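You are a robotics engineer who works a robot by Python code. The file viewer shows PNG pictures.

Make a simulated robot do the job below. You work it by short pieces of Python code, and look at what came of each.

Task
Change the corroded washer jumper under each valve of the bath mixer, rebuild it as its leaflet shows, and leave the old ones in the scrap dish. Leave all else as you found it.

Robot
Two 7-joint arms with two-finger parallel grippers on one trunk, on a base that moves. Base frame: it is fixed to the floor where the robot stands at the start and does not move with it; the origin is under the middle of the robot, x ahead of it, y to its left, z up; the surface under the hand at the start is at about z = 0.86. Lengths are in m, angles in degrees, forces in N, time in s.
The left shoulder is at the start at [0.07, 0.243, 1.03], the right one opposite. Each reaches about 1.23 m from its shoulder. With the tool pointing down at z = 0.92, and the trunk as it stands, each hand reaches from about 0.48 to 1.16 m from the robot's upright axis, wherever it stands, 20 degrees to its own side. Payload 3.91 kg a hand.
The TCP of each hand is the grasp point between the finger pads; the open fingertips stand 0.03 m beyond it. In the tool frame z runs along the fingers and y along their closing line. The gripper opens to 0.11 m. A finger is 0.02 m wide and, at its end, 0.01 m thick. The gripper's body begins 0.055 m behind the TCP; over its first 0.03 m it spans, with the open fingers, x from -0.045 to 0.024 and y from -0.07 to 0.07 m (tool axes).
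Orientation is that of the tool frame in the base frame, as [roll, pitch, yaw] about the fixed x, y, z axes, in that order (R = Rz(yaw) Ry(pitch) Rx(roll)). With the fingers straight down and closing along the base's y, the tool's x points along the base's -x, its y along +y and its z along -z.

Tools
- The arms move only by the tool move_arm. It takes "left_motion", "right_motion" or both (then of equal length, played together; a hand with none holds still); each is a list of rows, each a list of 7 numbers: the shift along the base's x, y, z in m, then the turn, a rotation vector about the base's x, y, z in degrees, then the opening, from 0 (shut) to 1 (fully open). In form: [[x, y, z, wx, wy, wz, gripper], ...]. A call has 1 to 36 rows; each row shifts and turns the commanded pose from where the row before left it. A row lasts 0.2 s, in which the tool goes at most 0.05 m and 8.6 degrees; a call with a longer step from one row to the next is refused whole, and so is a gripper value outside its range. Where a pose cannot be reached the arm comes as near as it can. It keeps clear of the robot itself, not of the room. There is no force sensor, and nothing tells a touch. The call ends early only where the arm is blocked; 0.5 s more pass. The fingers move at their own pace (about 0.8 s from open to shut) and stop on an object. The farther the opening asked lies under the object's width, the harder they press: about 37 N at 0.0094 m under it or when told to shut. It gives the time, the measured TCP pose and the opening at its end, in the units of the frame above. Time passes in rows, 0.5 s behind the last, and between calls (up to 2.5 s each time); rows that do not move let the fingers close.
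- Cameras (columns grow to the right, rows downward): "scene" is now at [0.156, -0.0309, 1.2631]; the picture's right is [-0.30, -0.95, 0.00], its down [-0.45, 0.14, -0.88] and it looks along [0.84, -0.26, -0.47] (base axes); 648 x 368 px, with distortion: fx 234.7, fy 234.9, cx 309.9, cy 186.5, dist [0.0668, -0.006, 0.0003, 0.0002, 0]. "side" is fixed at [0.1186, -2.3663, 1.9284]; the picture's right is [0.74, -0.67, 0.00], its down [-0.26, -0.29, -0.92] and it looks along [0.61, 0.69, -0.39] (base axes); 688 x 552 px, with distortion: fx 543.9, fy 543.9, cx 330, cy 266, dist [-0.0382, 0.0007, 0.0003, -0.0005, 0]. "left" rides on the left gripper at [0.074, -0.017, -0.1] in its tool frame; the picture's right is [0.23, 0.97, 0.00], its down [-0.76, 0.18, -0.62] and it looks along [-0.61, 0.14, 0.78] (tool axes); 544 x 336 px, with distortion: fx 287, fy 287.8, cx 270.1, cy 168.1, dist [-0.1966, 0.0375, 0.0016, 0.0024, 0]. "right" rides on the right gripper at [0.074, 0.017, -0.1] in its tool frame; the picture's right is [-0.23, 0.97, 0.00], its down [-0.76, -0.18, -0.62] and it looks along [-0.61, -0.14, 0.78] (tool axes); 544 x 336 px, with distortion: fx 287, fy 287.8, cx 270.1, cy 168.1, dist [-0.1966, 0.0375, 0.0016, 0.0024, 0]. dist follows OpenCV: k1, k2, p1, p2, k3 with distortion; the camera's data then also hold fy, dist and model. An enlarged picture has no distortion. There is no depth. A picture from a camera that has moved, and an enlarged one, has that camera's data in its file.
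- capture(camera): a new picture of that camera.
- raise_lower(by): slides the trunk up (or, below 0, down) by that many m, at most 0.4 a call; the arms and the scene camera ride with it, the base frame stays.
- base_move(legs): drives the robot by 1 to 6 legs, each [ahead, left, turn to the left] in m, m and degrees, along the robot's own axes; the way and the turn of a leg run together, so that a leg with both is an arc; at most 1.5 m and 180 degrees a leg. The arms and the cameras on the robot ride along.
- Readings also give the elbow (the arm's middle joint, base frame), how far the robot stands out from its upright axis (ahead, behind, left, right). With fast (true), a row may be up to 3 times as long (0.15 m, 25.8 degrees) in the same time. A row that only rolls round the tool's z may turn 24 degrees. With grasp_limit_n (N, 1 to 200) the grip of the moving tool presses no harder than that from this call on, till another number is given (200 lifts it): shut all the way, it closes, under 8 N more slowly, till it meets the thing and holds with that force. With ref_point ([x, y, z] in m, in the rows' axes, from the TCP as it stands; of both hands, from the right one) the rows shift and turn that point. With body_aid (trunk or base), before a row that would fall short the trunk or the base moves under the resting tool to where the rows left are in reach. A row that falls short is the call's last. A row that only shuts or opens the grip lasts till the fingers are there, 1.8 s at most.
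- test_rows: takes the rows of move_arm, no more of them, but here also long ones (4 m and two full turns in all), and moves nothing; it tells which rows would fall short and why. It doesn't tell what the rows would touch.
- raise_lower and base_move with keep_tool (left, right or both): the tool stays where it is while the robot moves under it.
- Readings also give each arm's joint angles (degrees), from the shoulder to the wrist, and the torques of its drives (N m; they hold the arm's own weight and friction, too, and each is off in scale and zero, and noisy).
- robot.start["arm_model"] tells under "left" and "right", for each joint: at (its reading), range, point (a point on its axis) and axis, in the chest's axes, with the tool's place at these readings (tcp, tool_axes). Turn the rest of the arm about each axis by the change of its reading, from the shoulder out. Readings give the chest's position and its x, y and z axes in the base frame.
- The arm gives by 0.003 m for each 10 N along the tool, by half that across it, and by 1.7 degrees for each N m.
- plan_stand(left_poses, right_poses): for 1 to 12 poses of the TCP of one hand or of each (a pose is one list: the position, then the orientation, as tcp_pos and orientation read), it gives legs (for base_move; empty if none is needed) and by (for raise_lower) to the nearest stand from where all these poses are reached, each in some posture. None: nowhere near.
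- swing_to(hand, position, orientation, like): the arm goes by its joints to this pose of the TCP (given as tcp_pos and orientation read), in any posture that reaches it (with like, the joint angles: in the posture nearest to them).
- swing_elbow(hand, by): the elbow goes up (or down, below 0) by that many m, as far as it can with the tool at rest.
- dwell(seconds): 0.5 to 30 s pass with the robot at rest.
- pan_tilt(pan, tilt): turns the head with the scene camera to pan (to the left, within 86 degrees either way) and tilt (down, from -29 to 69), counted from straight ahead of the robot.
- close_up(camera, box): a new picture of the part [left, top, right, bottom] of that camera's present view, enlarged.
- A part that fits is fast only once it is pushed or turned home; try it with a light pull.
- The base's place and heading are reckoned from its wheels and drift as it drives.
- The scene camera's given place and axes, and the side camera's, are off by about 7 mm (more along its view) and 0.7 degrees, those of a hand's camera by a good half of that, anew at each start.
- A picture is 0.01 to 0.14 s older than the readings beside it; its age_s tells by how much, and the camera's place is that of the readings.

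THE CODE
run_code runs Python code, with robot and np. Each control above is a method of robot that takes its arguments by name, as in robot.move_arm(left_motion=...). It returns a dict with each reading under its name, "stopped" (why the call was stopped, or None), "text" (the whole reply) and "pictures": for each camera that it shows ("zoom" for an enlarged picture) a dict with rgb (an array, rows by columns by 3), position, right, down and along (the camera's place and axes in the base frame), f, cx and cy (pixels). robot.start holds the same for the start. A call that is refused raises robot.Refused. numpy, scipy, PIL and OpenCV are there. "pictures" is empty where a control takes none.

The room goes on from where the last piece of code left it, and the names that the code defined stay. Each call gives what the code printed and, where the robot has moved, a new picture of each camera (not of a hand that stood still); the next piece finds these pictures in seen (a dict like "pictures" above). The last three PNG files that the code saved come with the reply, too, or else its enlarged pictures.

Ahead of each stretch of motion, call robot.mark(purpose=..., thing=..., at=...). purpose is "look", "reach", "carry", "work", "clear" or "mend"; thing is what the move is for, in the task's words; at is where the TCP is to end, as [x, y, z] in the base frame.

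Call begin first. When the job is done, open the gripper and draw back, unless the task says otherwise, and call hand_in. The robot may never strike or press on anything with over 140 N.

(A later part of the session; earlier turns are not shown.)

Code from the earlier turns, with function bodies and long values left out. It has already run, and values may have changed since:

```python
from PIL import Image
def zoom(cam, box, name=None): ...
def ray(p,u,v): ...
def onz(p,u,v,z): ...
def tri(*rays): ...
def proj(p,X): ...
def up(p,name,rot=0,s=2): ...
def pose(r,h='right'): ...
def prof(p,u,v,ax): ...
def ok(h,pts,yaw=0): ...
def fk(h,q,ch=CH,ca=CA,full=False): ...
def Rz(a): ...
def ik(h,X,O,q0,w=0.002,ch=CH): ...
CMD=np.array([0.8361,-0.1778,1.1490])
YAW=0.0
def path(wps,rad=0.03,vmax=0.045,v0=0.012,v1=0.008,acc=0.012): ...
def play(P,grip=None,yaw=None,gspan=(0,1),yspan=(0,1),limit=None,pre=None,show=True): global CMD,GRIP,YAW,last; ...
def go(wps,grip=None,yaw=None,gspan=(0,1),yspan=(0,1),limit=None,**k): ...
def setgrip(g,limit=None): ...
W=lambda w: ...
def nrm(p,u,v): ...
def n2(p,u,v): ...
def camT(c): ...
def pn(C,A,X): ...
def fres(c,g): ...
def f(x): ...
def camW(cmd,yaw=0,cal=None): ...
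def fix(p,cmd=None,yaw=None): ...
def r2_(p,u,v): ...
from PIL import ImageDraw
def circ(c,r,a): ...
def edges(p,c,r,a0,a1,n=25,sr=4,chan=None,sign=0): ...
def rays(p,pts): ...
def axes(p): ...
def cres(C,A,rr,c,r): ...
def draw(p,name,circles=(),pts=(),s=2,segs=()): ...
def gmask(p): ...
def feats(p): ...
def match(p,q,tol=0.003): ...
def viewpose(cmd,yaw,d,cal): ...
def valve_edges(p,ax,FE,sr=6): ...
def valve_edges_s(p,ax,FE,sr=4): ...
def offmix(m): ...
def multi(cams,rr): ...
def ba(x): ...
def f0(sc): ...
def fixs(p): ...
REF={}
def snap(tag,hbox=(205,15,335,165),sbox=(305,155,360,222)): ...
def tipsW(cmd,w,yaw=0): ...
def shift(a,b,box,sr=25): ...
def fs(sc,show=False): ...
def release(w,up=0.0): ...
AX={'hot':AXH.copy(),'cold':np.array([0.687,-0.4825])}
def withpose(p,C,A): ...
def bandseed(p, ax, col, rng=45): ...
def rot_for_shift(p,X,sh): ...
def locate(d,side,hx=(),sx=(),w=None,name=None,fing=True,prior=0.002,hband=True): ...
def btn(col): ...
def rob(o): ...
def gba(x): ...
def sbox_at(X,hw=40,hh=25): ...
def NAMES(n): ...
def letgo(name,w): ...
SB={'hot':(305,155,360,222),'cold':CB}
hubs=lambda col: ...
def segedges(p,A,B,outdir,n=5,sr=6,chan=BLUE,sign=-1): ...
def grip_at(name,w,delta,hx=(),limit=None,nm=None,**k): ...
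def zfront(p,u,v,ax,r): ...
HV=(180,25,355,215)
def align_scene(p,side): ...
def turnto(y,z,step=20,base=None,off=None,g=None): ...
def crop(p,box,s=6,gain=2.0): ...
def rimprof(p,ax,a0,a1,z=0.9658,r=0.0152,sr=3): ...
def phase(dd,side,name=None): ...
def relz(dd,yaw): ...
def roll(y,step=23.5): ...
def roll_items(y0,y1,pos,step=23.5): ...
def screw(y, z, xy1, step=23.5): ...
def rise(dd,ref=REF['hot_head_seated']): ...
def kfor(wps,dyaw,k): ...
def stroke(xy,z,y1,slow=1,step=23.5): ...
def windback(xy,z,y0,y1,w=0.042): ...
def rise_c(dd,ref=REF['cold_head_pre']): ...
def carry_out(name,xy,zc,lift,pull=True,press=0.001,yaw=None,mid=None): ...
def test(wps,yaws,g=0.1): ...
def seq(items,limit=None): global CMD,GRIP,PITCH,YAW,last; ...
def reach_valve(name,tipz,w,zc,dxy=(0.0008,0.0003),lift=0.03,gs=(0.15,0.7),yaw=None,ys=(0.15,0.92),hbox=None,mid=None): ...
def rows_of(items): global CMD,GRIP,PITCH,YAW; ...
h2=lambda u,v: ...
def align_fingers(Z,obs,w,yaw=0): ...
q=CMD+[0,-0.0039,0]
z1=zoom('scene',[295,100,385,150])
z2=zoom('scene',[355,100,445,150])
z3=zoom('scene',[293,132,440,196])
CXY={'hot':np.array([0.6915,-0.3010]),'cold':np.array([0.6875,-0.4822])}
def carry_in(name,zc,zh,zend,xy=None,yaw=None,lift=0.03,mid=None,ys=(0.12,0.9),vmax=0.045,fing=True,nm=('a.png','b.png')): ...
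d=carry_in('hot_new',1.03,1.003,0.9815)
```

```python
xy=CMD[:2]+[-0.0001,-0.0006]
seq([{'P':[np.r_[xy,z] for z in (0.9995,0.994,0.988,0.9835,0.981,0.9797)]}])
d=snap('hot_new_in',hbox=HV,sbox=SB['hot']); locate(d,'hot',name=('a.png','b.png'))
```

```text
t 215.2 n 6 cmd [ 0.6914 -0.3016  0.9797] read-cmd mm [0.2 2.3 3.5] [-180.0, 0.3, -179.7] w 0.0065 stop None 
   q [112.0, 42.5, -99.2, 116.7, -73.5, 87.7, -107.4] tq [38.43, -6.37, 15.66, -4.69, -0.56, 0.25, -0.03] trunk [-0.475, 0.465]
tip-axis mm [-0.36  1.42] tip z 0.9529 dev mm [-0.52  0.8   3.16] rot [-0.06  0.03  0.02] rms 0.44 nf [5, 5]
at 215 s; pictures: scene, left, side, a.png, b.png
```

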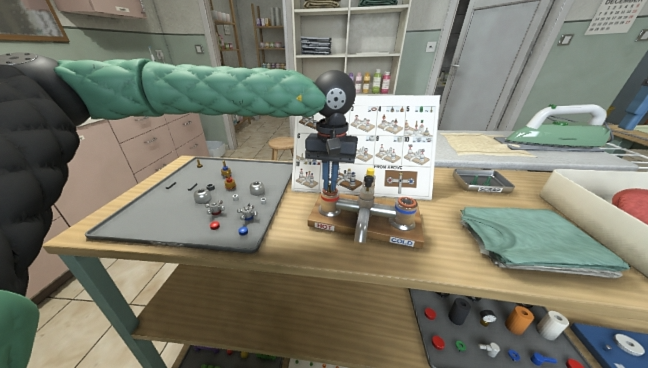

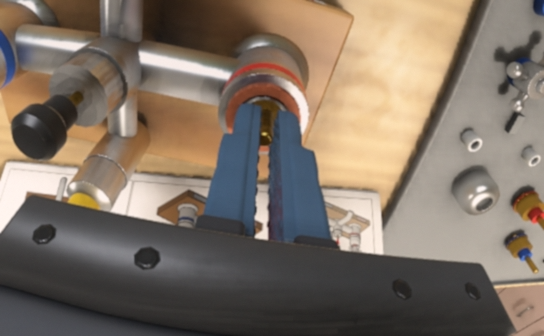

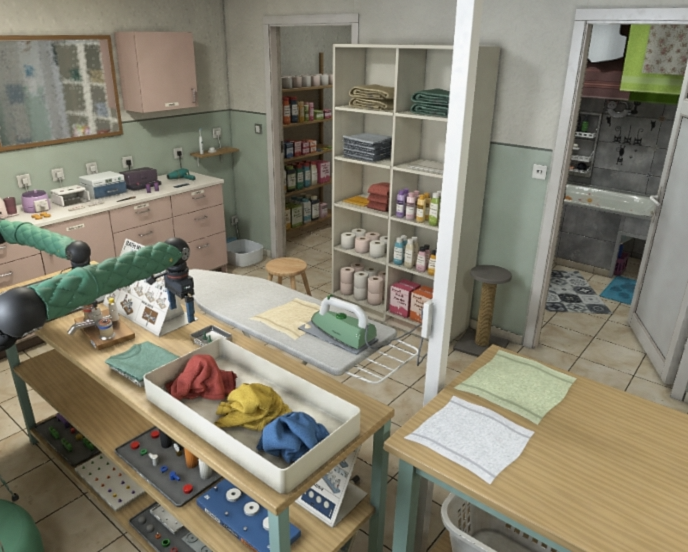

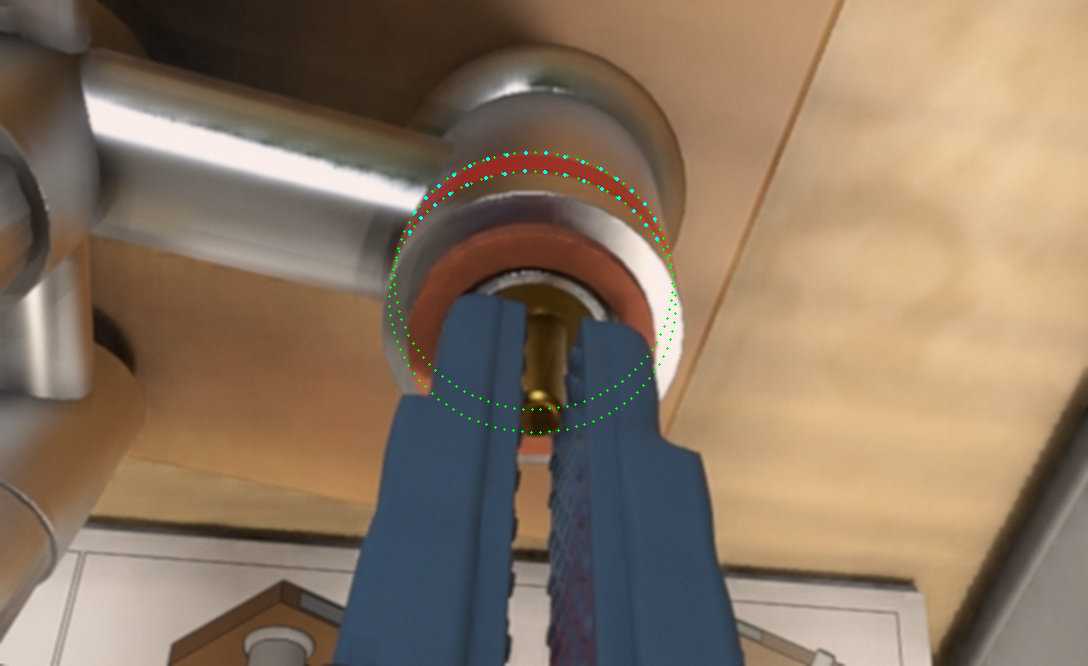

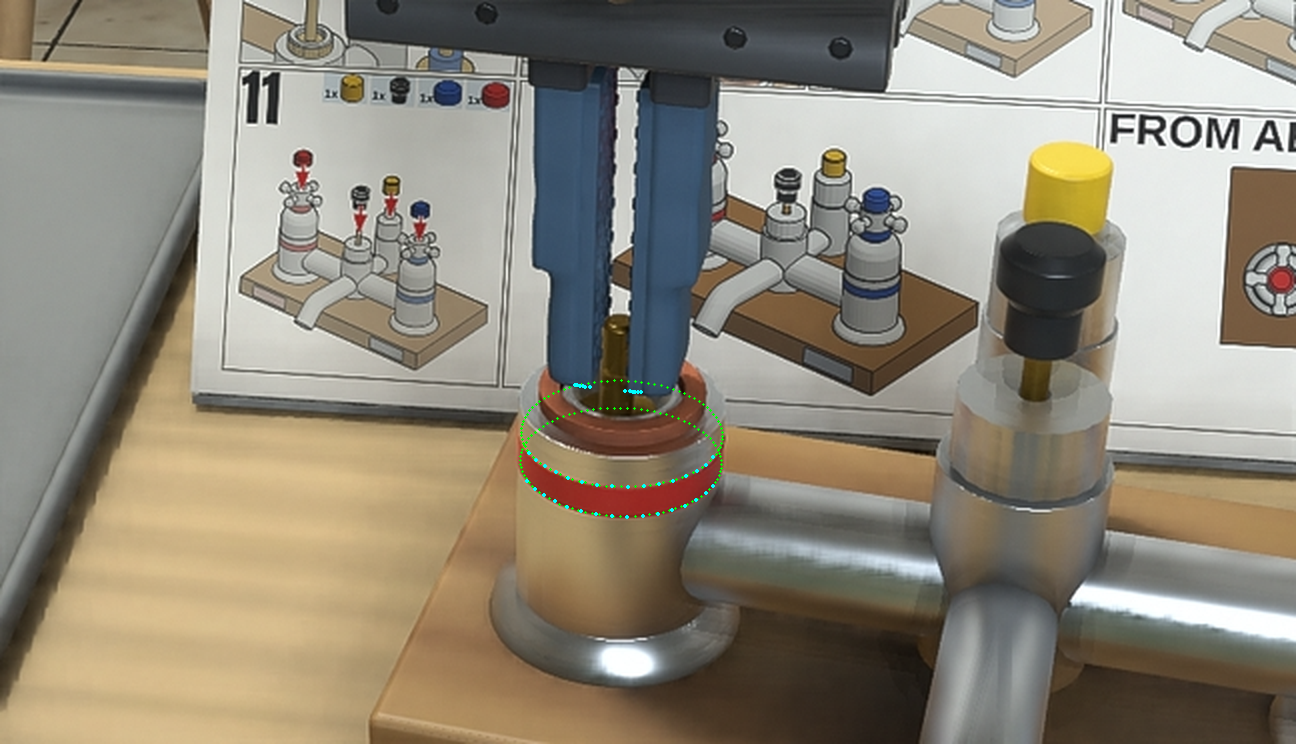

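```python
o=REF['hot_old_pre']
def side_by_side(ds,name,box=(250,130,375,230),s=5,key='s'):
    Image.fromarray(np.hstack([crop(x[key],box,s,1.0) for x in ds])).save(name)
print([list(x.keys()) for x in (o,REF['hot_old_seated'])])
ims=[]
for x in (o,REF['hot_old_seated'],d):
    P_=align_scene(x['s'],'hot'); b=(265,135,360,225); im=Image.fromarray(crop(P_,b,5,1.0)); dr=ImageDraw.Draw(im)
    for q in np.r_[proj(P_,circ((*AX['hot'],0.965),0.0038,np.arange(0,360,20))),proj(P_,circ((*AX['hot'],0.947),0.0113,np.arange(0,360,10)))]:
        xx,yy=(q-b[:2]+.5)*5; dr.ellipse([xx-1,yy-1,xx+1,yy+1],fill=(0,255,255))
    ims.append(np.array(im))
Image.fromarray(np.hstack(ims)).save('a.png')
up(o['h'],'b.png')
```

```text
[['full', 'h', 's', 'cmd', 'w', 'H', 'S', 'tip', 'dev', 'Rm'], ['full', 'h', 's', 'cmd', 'w', 'H', 'S', 'tip', 'dev', 'Rm']]
at 215 s; pictures: a.png, b.png
```

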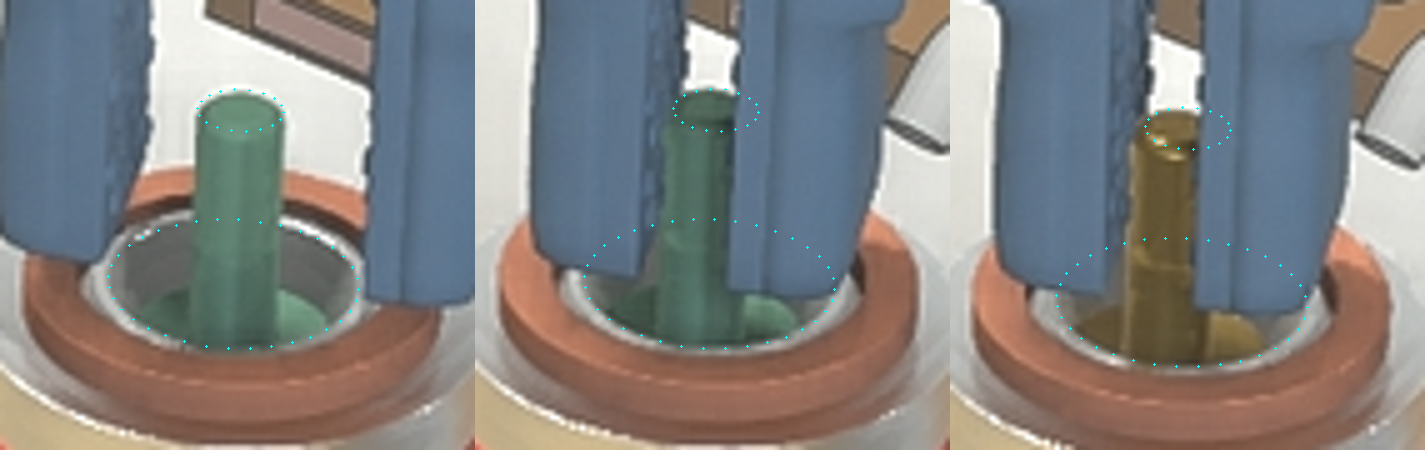

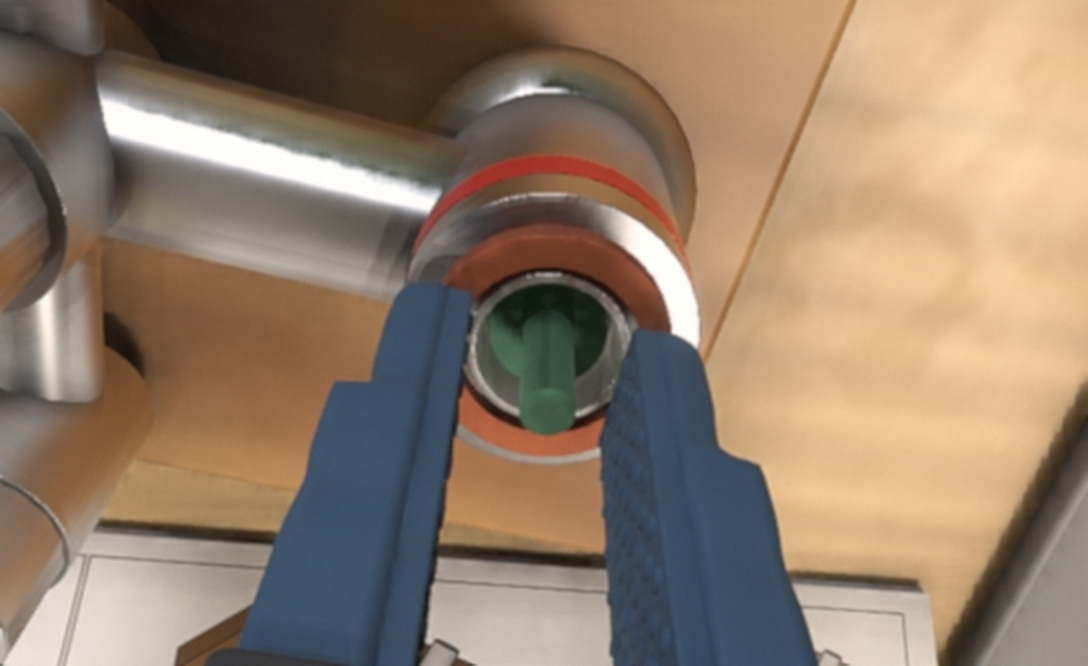

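```python
q=CMD+[0.0002,-0.0008,0.0018]
seq([{'P':[q,q]}])
d=snap('hot_new_in2',hbox=HV,sbox=SB['hot']); locate(d,'hot')
def stemview(xs,side,name='a.png'):
    ims=[]
    for x in xs:
        P_=align_scene(x['s'],side); uv=proj(P_,[*AX[side],0.954]); b=(int(uv[0])-48,int(uv[1])-45,int(uv[0])+48,int(uv[1])+45); im=Image.fromarray(crop(P_,b,5,1.0)); dr=ImageDraw.Draw(im)
        for q in np.r_[proj(P_,circ((*AX[side],0.965),0.0038,np.arange(0,360,20))),proj(P_,circ((*AX[side],0.947),0.0113,np.arange(0,360,10)))]:
            xx,yy=(q-b[:2]+.5)*5; dr.ellipse([xx-1,yy-1,xx+1,yy+1],fill=(0,255,255))
        ims.append(np.array(im))
    Image.fromarray(np.hstack(ims)).save(name)
stemview([o,REF['hot_new_in'],d],'hot')
```

```text
t 215.7 n 2 cmd [ 0.6916 -0.3024  0.9815] read-cmd mm [0.4 3.  1.8] [-179.9, -0.1, -179.8] w 0.0065 stop None 
   q [112.0, 42.4, -99.2, 116.5, -73.3, 87.9, -107.5] tq [39.23, -7.53, 17.2, -5.2, -0.83, 0.17, 0.08] trunk [-0.475, 0.465]
tip-axis mm [-0.37  1.4 ] tip z 0.9529 dev mm [-0.73  1.59  1.41] rot [-0.05  0.02  0.02] rms 0.41 nf [5, 5]
at 216 s; pictures: scene, side, a.png
```

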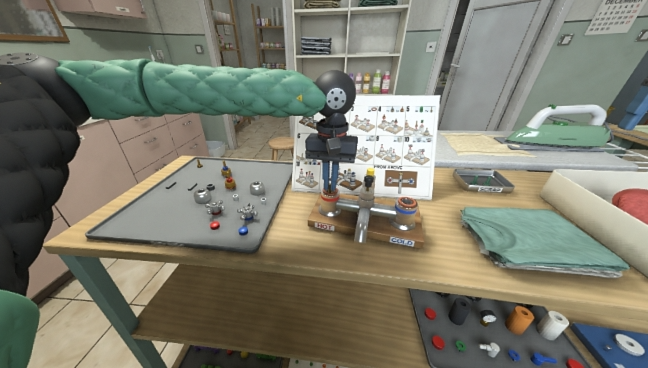

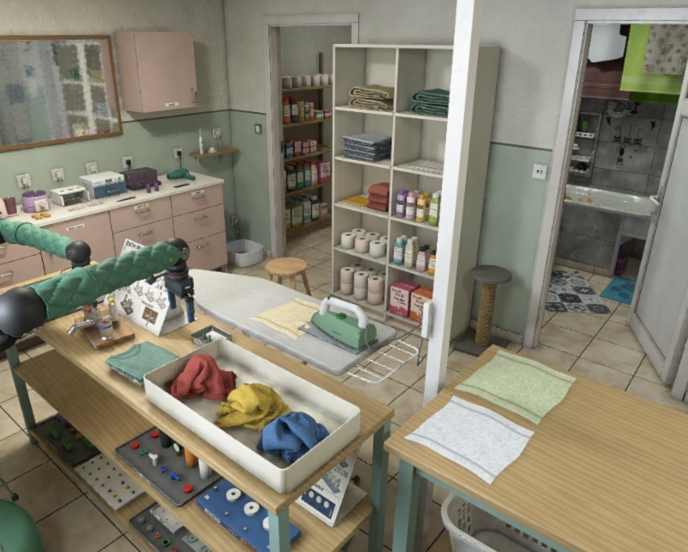

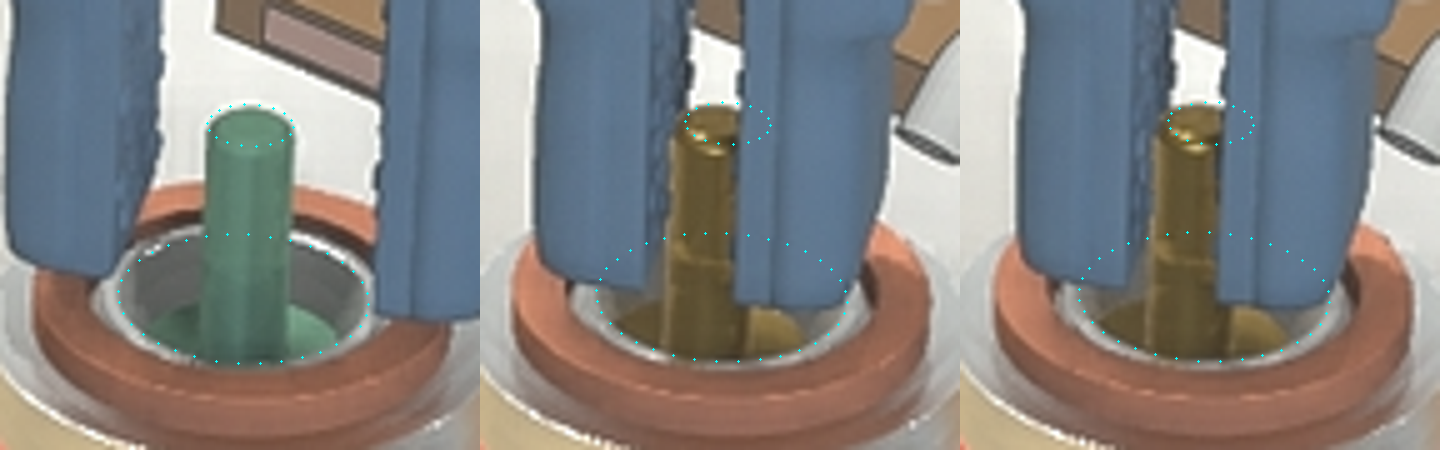

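```python
q=CMD+[0.0002,-0.0013,0.0004]
seq([{'P':[q,q]}])
d=snap('hot_new_in3',hbox=HV,sbox=SB['hot']); locate(d,'hot')
stemview([o,REF['hot_new_in'],d],'hot')
```

```text
t 216.4 n 2 cmd [ 0.6918 -0.3037  0.9819] read-cmd mm [-1.3  3.3  2.6] [179.9, -0.1, -179.7] w 0.0065 stop None 
   q [112.0, 42.2, -99.2, 116.5, -73.4, 87.9, -107.3] tq [40.18, -8.55, 17.12, -3.27, -0.55, -0.12, 0.21] trunk [-0.475, 0.465]
tip-axis mm [0.15 0.29] tip z 0.9528 dev mm [-0.42  1.77  0.95] rot [-0.04  0.03  0.02] rms 0.44 nf [5, 5]
at 216 s; pictures: scene, side, a.png
```

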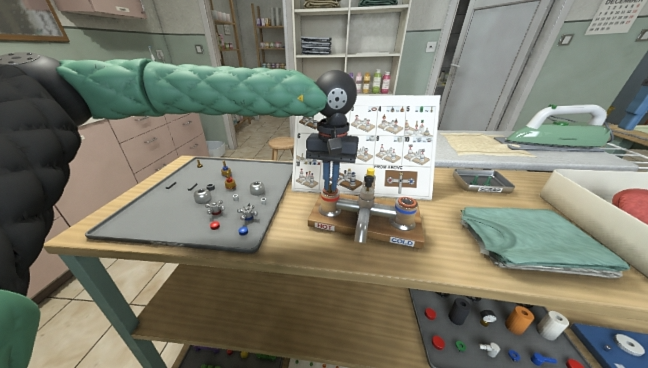

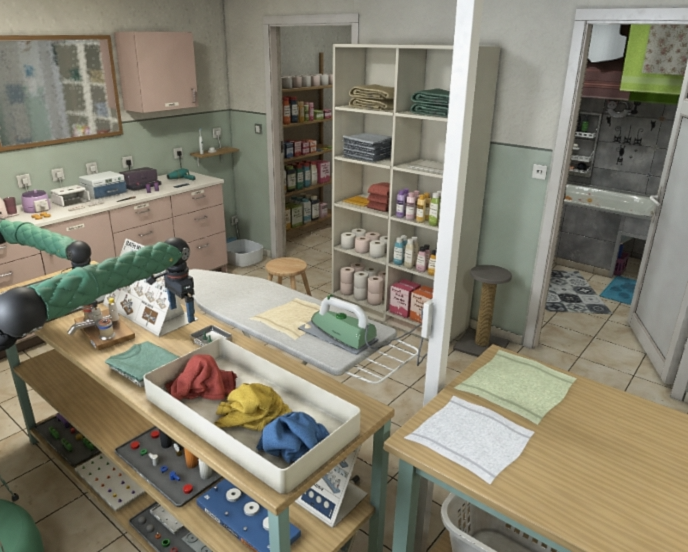

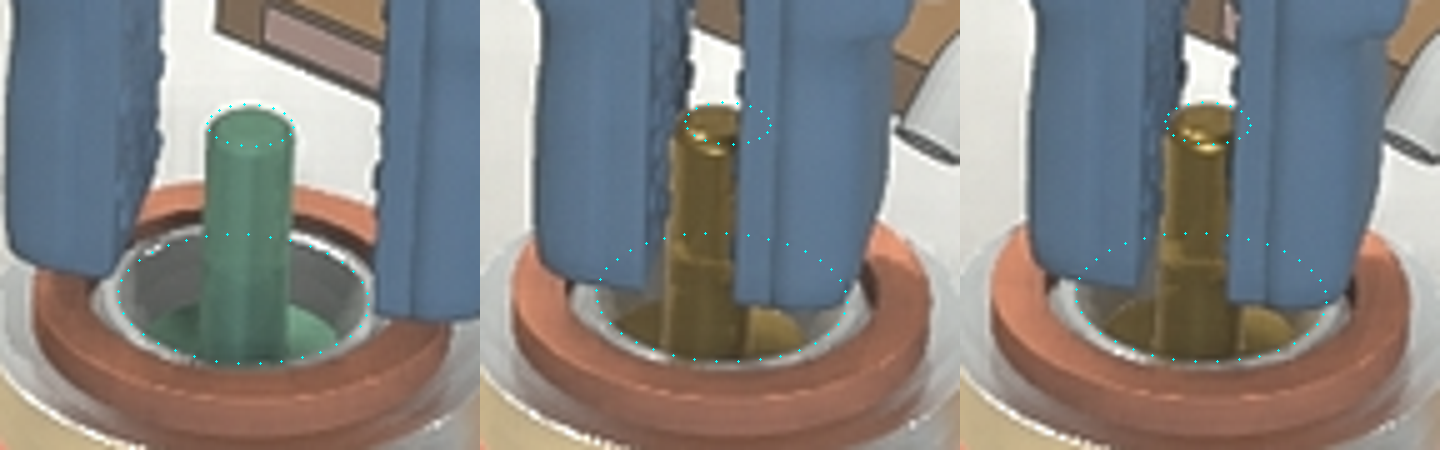

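```python
robot.mark(purpose='clear',thing=NAMES('hot_new'),at=list(CMD))
seq([{'g':W(0.026)}])
d=snap('hot_new_left',hbox=HV,sbox=SB['hot']); stemview([o,REF['hot_new_in3'],d],'hot','c.png')
c=CMD.copy(); t=(0.864,0.233)
robot.mark(purpose='reach',thing=NAMES('cold_new'),at=[*t,0.912])
its=[{'wps':[c+[0,0,0.052],(0.73,-0.13,1.025),(*t,0.995),(*t,0.938)],'yaw':25,'ys':(0.25,0.9),'k':dict(rad=[0.025,0.08,0.045],v0=0.008,v1=0.005,acc=0.010,vmax=0.048)}]
rows=rows_of(its); tt=robot.test_rows(left_motion=rows)['text']; print(tt)
if 'every row' in tt:
    seq(its)
    d=snap('cold_new_pre',hbox=HV,sbox=sbox_at(CMD-[0,0,.04],30,20)); up(d['h'],'a.png'); up(d['s'],'b.png')
```

```text
t 216.9 n 1 cmd [ 0.6918 -0.3037  0.9819] read-cmd mm [-0.3  2.   1.8] [179.9, -0.1, -179.7] w 0.0253 stop None 
   q [112.0, 42.2, -99.2, 116.5, -73.4, 87.9, -107.3] tq [40.14, -5.97, 19.63, -4.88, -0.09, -0.11, -0.03] trunk [-0.475, 0.465]
every row is in reach
t 221.8 n 19 cmd [0.864 0.233 0.938] read-cmd mm [-1.6  1.6 -0.1] [-179.9, -0.1, -154.9] w 0.0253 stop None 
   q [108.2, 64.0, -105.1, 76.8, -82.6, 92.6, -143.1] tq [36.81, -13.72, 19.22, -2.19, -0.29, 0.16, -0.22] trunk [-0.475, 0.465]
at 222 s; pictures: scene, left, side, c.png, a.png, b.png
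```

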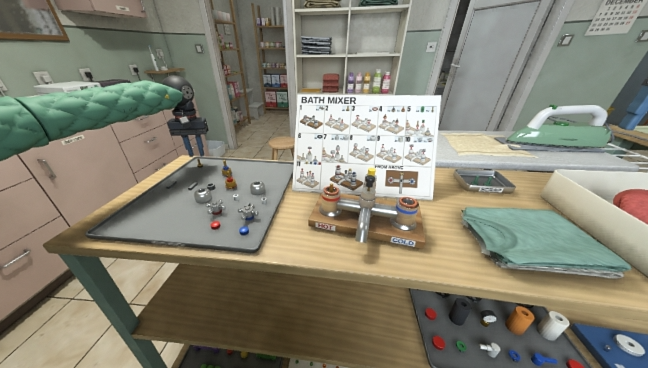

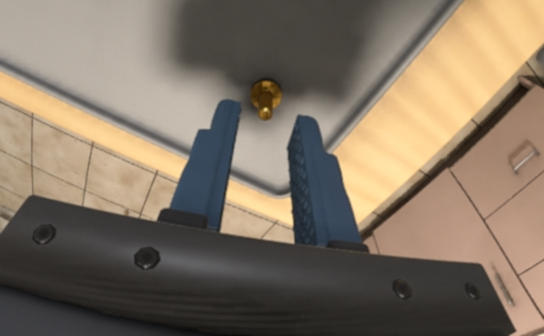

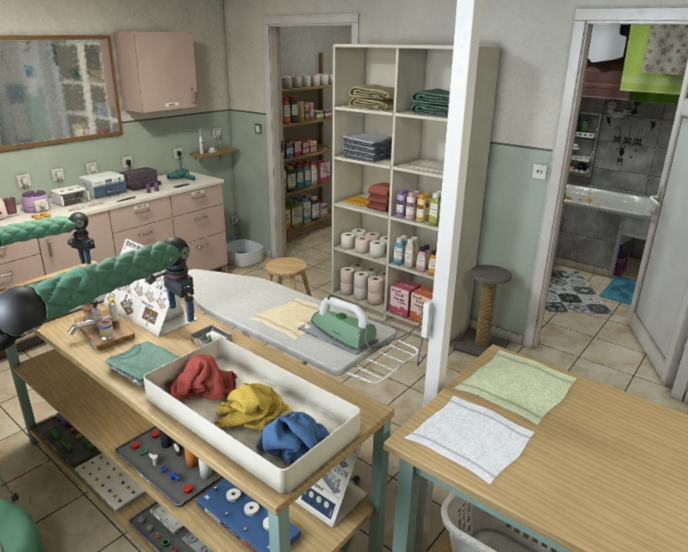

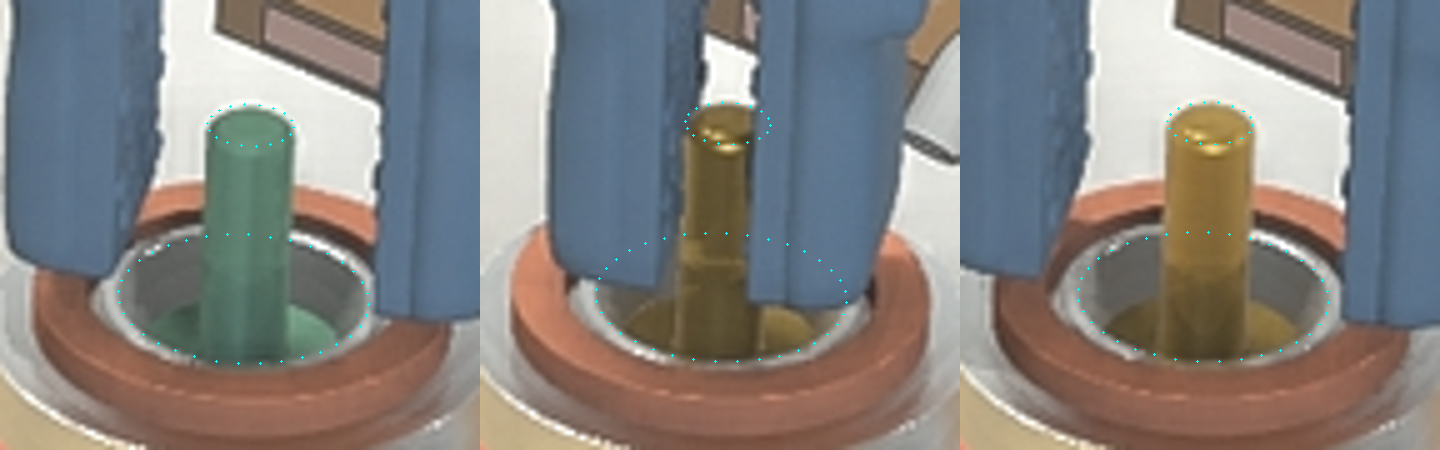

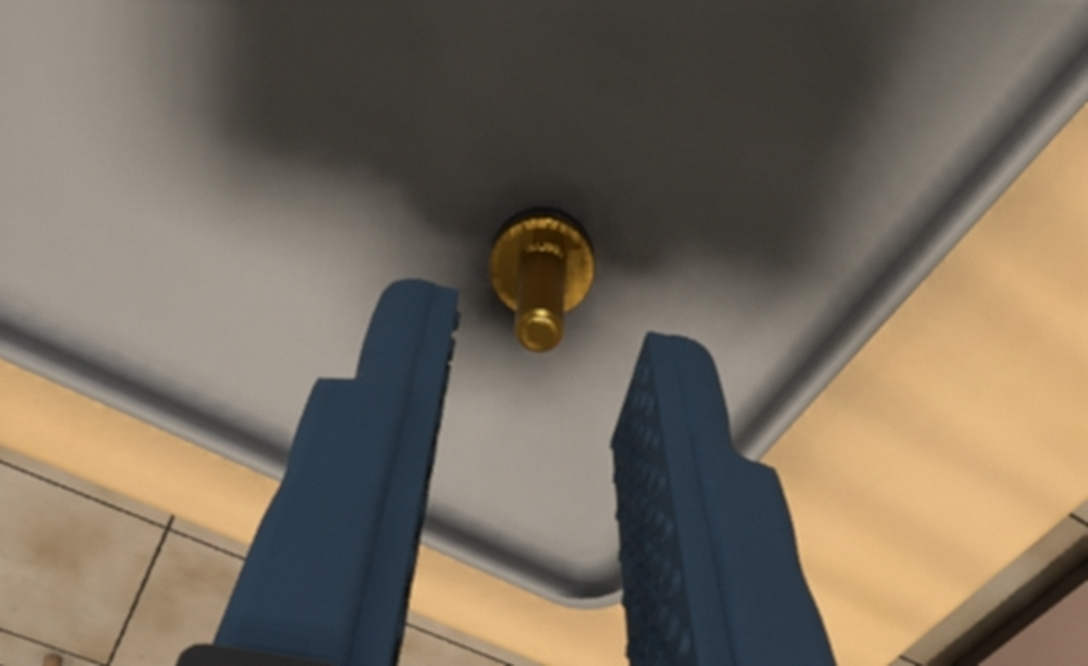

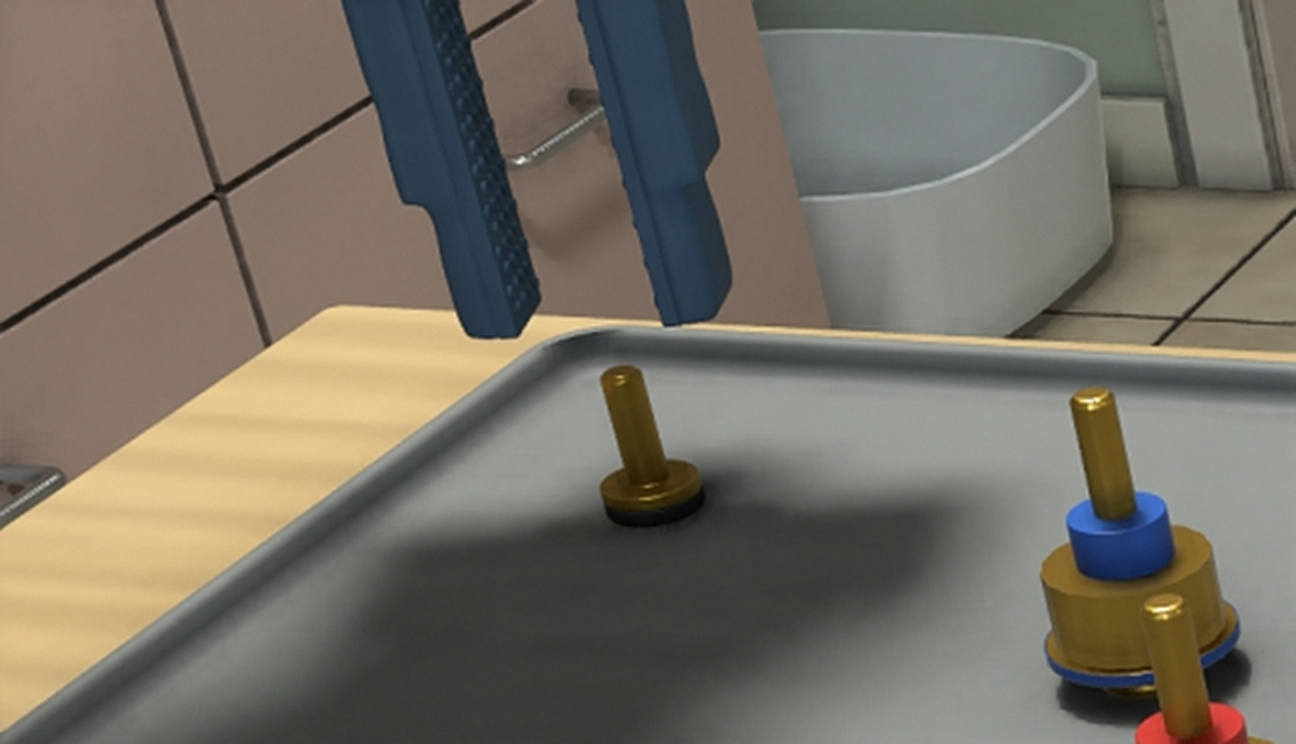

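```python
tip=CMD-[0,0,.03]
Z=align_fingers(d['s'],[h2(516,338),h2(665,327)],0.0253,25)
top,e=tri(ray(Z,*h2(621,373)),ray(d['h'],*h2(539,330))); print('top',top,'rel tip',(top-tip)*1e3,e)
for z in (0.893,0.8945,0.896): print(z,(onz(d['h'],*h2(539,330),z)-tip)*1e3,(onz(d['h'],*h2(542,268),z-0.0235)-tip)*1e3)
print(np.linalg.norm(onz(d['h'],*h2(490,268),0.871)-onz(d['h'],*h2(594,268),0.871)))
```

```text
top [0.8649 0.2332 0.8947] rel tip [  0.8837   0.1836 -13.3355] [1.5944030324110785e-05, 1.5944030324090713e-05]
0.893 [  1.5903   0.7266 -15.    ] [  1.6081   1.0251 -38.5   ]
0.8945 [  0.9429   0.247  -13.5   ] [  1.0564   0.6136 -37.    ]
0.896 [  0.2955  -0.2327 -12.    ] [  0.5048   0.2022 -35.5   ]
0.01849873038975915
at 222 s; pictures: none, as the robot has not moved
```

```python
xy=CMD[:2]+[0.0009,0.0002]
seq([{'P':[np.r_[xy,z] for z in (0.932,0.923,0.916,0.9122,0.9122)],'g':W(0.020),'gs':(0.5,1)},{'g':0}])
d=snap('cold_new_grip',hbox=HV,sbox=sbox_at(CMD-[0,0,.03],30,20)); up(d['h'],'a.png'); up(d['s'],'b.png')
```

```text
t 223.6 n 6 cmd [0.8649 0.2332 0.9122] read-cmd mm [-0.2  2.2  1.4] [179.6, -0.3, -154.8] w 0.0064 stop None 
   q [106.3, 63.9, -105.3, 76.8, -83.2, 91.0, -143.0] tq [40.33, -13.49, 17.66, -2.09, -0.33, -0.03, 0.24] trunk [-0.475, 0.465]
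at 224 s; pictures: scene, left, side, a.png, b.png
```

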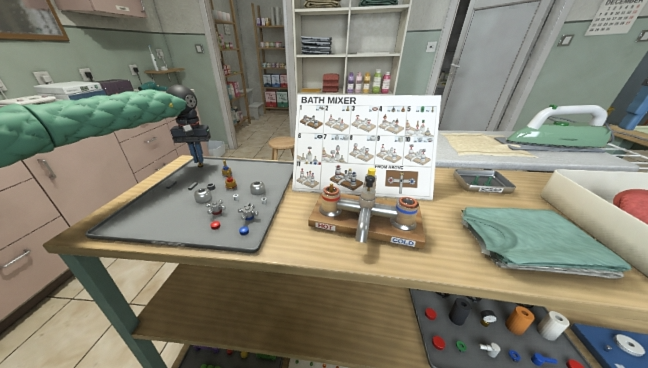

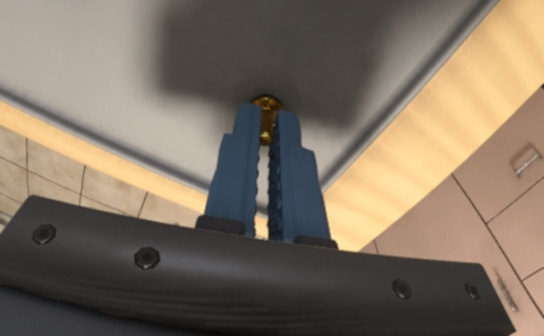

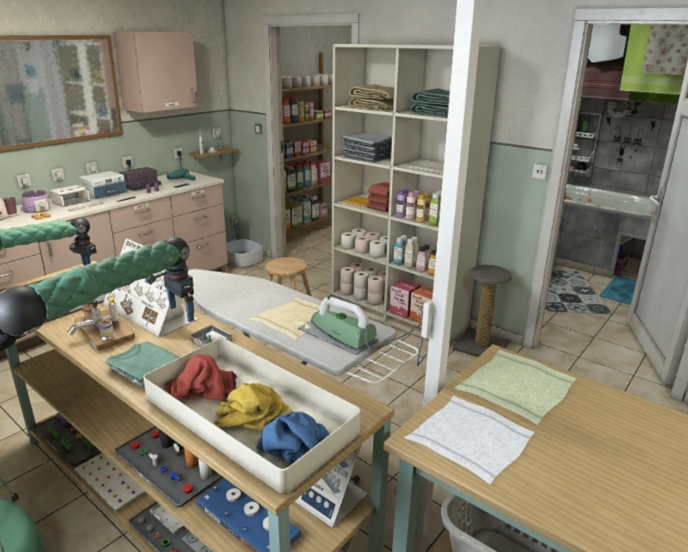

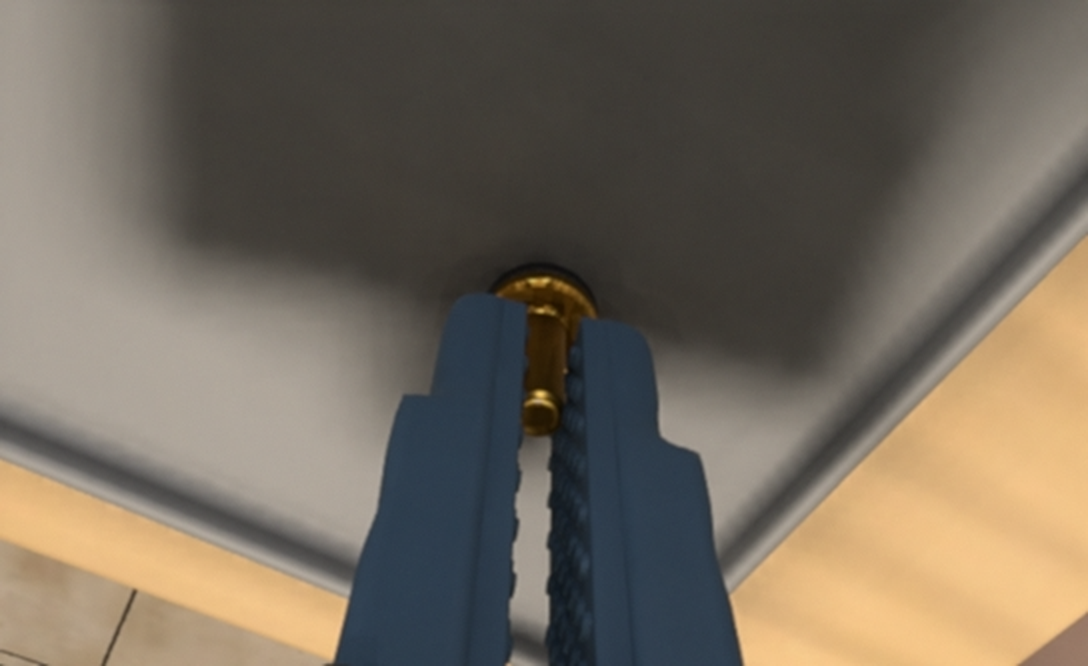

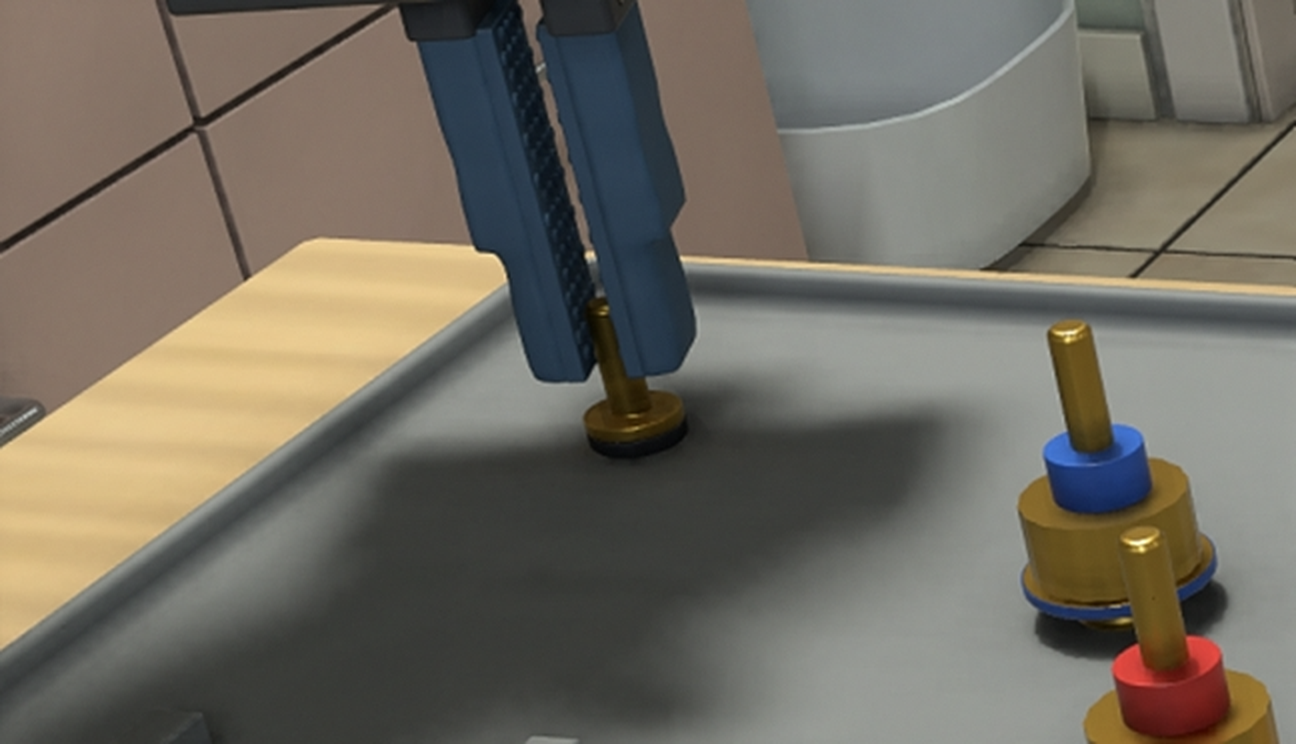

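```python
d=carry_in('cold_new',1.075,1.003,0.9815,xy=(0.6875,-0.4828),yaw=0,mid=(0.725,-0.10),ys=(0.15,0.7),vmax=0.048); locate(d,'cold',name=('a.png','b.png'))
```

```text
t 229.5 n 24 cmd [ 0.6875 -0.4828  1.003 ] read-cmd mm [-0.6  1.8  1.6] [179.9, 0.0, -179.5] w 0.0067 stop None 
   q [113.3, 23.4, -97.7, 107.8, -69.5, 85.3, -97.6] tq [45.4, -3.43, 18.97, -4.56, -0.37, 0.21, -0.05] trunk [-0.475, 0.465]
tip-axis mm [-0.09 -0.06] tip z 0.9737 dev mm [2.63 0.44 0.7 ] rot [ 0.01 -0.03  0.  ] rms 0.41 nf [5, 5]
at 229 s; pictures: scene, left, side, a.png, b.png
```

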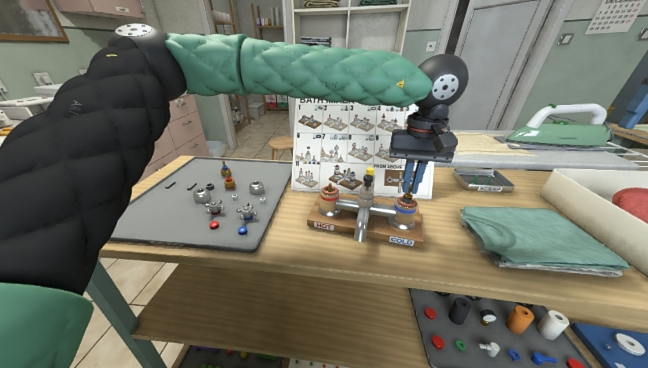

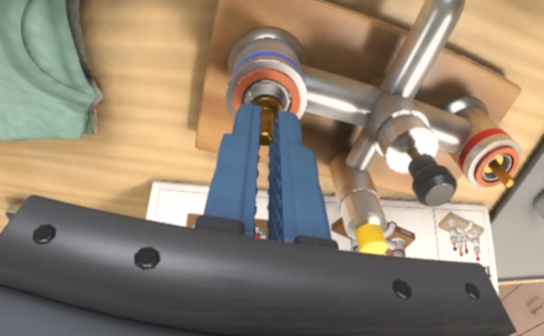

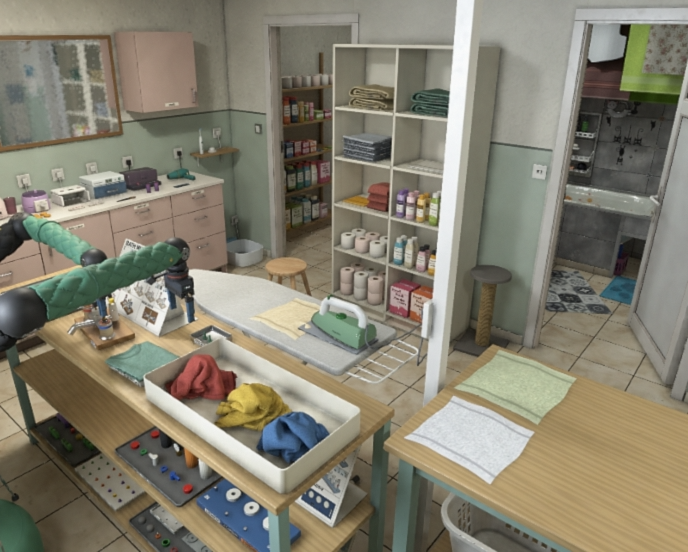

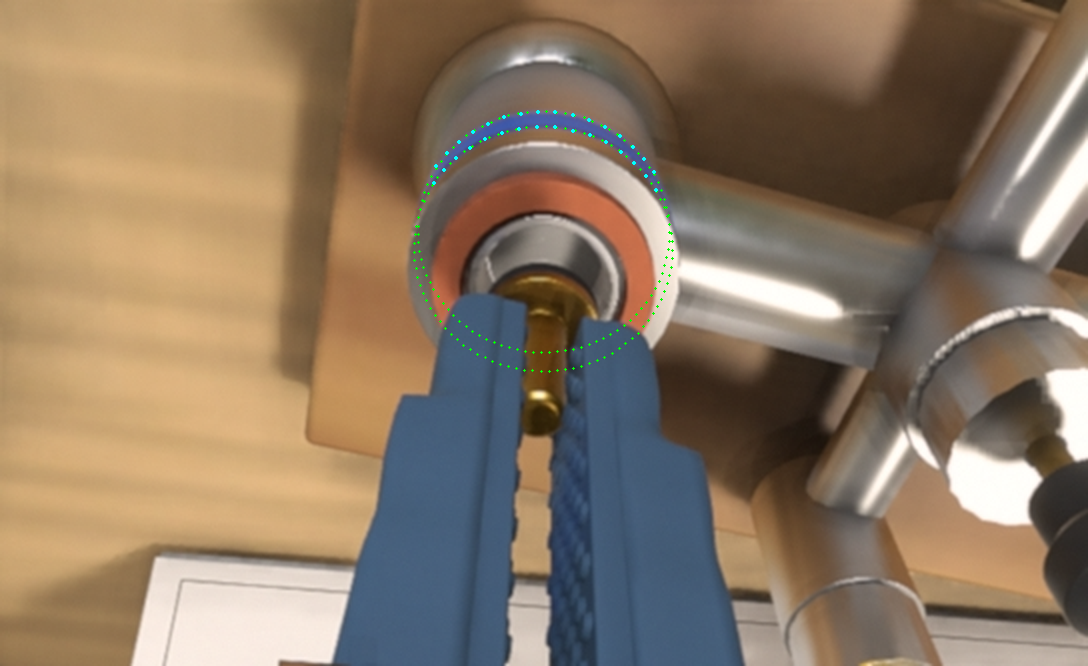

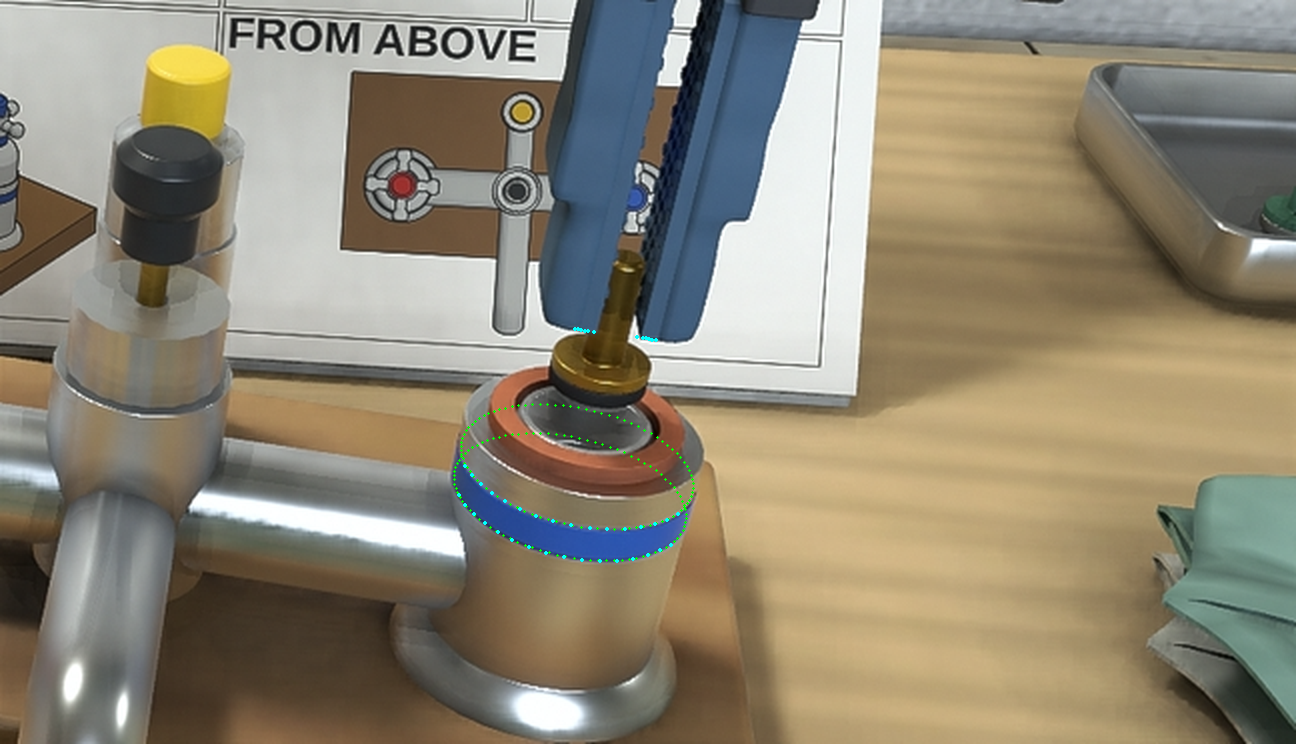

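```python
xy=CMD[:2]+[0.0,-0.0005]
seq([{'P':[np.r_[xy,z] for z in (0.9995,0.994,0.988,0.984,0.982,0.981)]}])
d=snap('cold_new_in',hbox=HV,sbox=SB['cold']); locate(d,'cold'); stemview([REF['cold_old_pre'],d],'cold'); up(d['h'],'b.png')
```

```text
t 230.9 n 6 cmd [ 0.6875 -0.4833  0.981 ] read-cmd mm [-1.8  0.4  1.5] [179.8, -0.1, -179.5] w 0.0067 stop None 
   q [112.0, 23.2, -98.5, 108.3, -71.0, 84.4, -97.1] tq [42.96, -2.25, 19.39, -6.39, -0.37, -0.11, -0.12] trunk [-0.475, 0.465]
tip-axis mm [ 0.13 -0.61] tip z 0.9529 dev mm [2.85 0.39 1.88] rot [ 0.02 -0.04 -0.  ] rms 0.44 nf [5, 5]
at 231 s; pictures: scene, left, side, a.png, b.png
```

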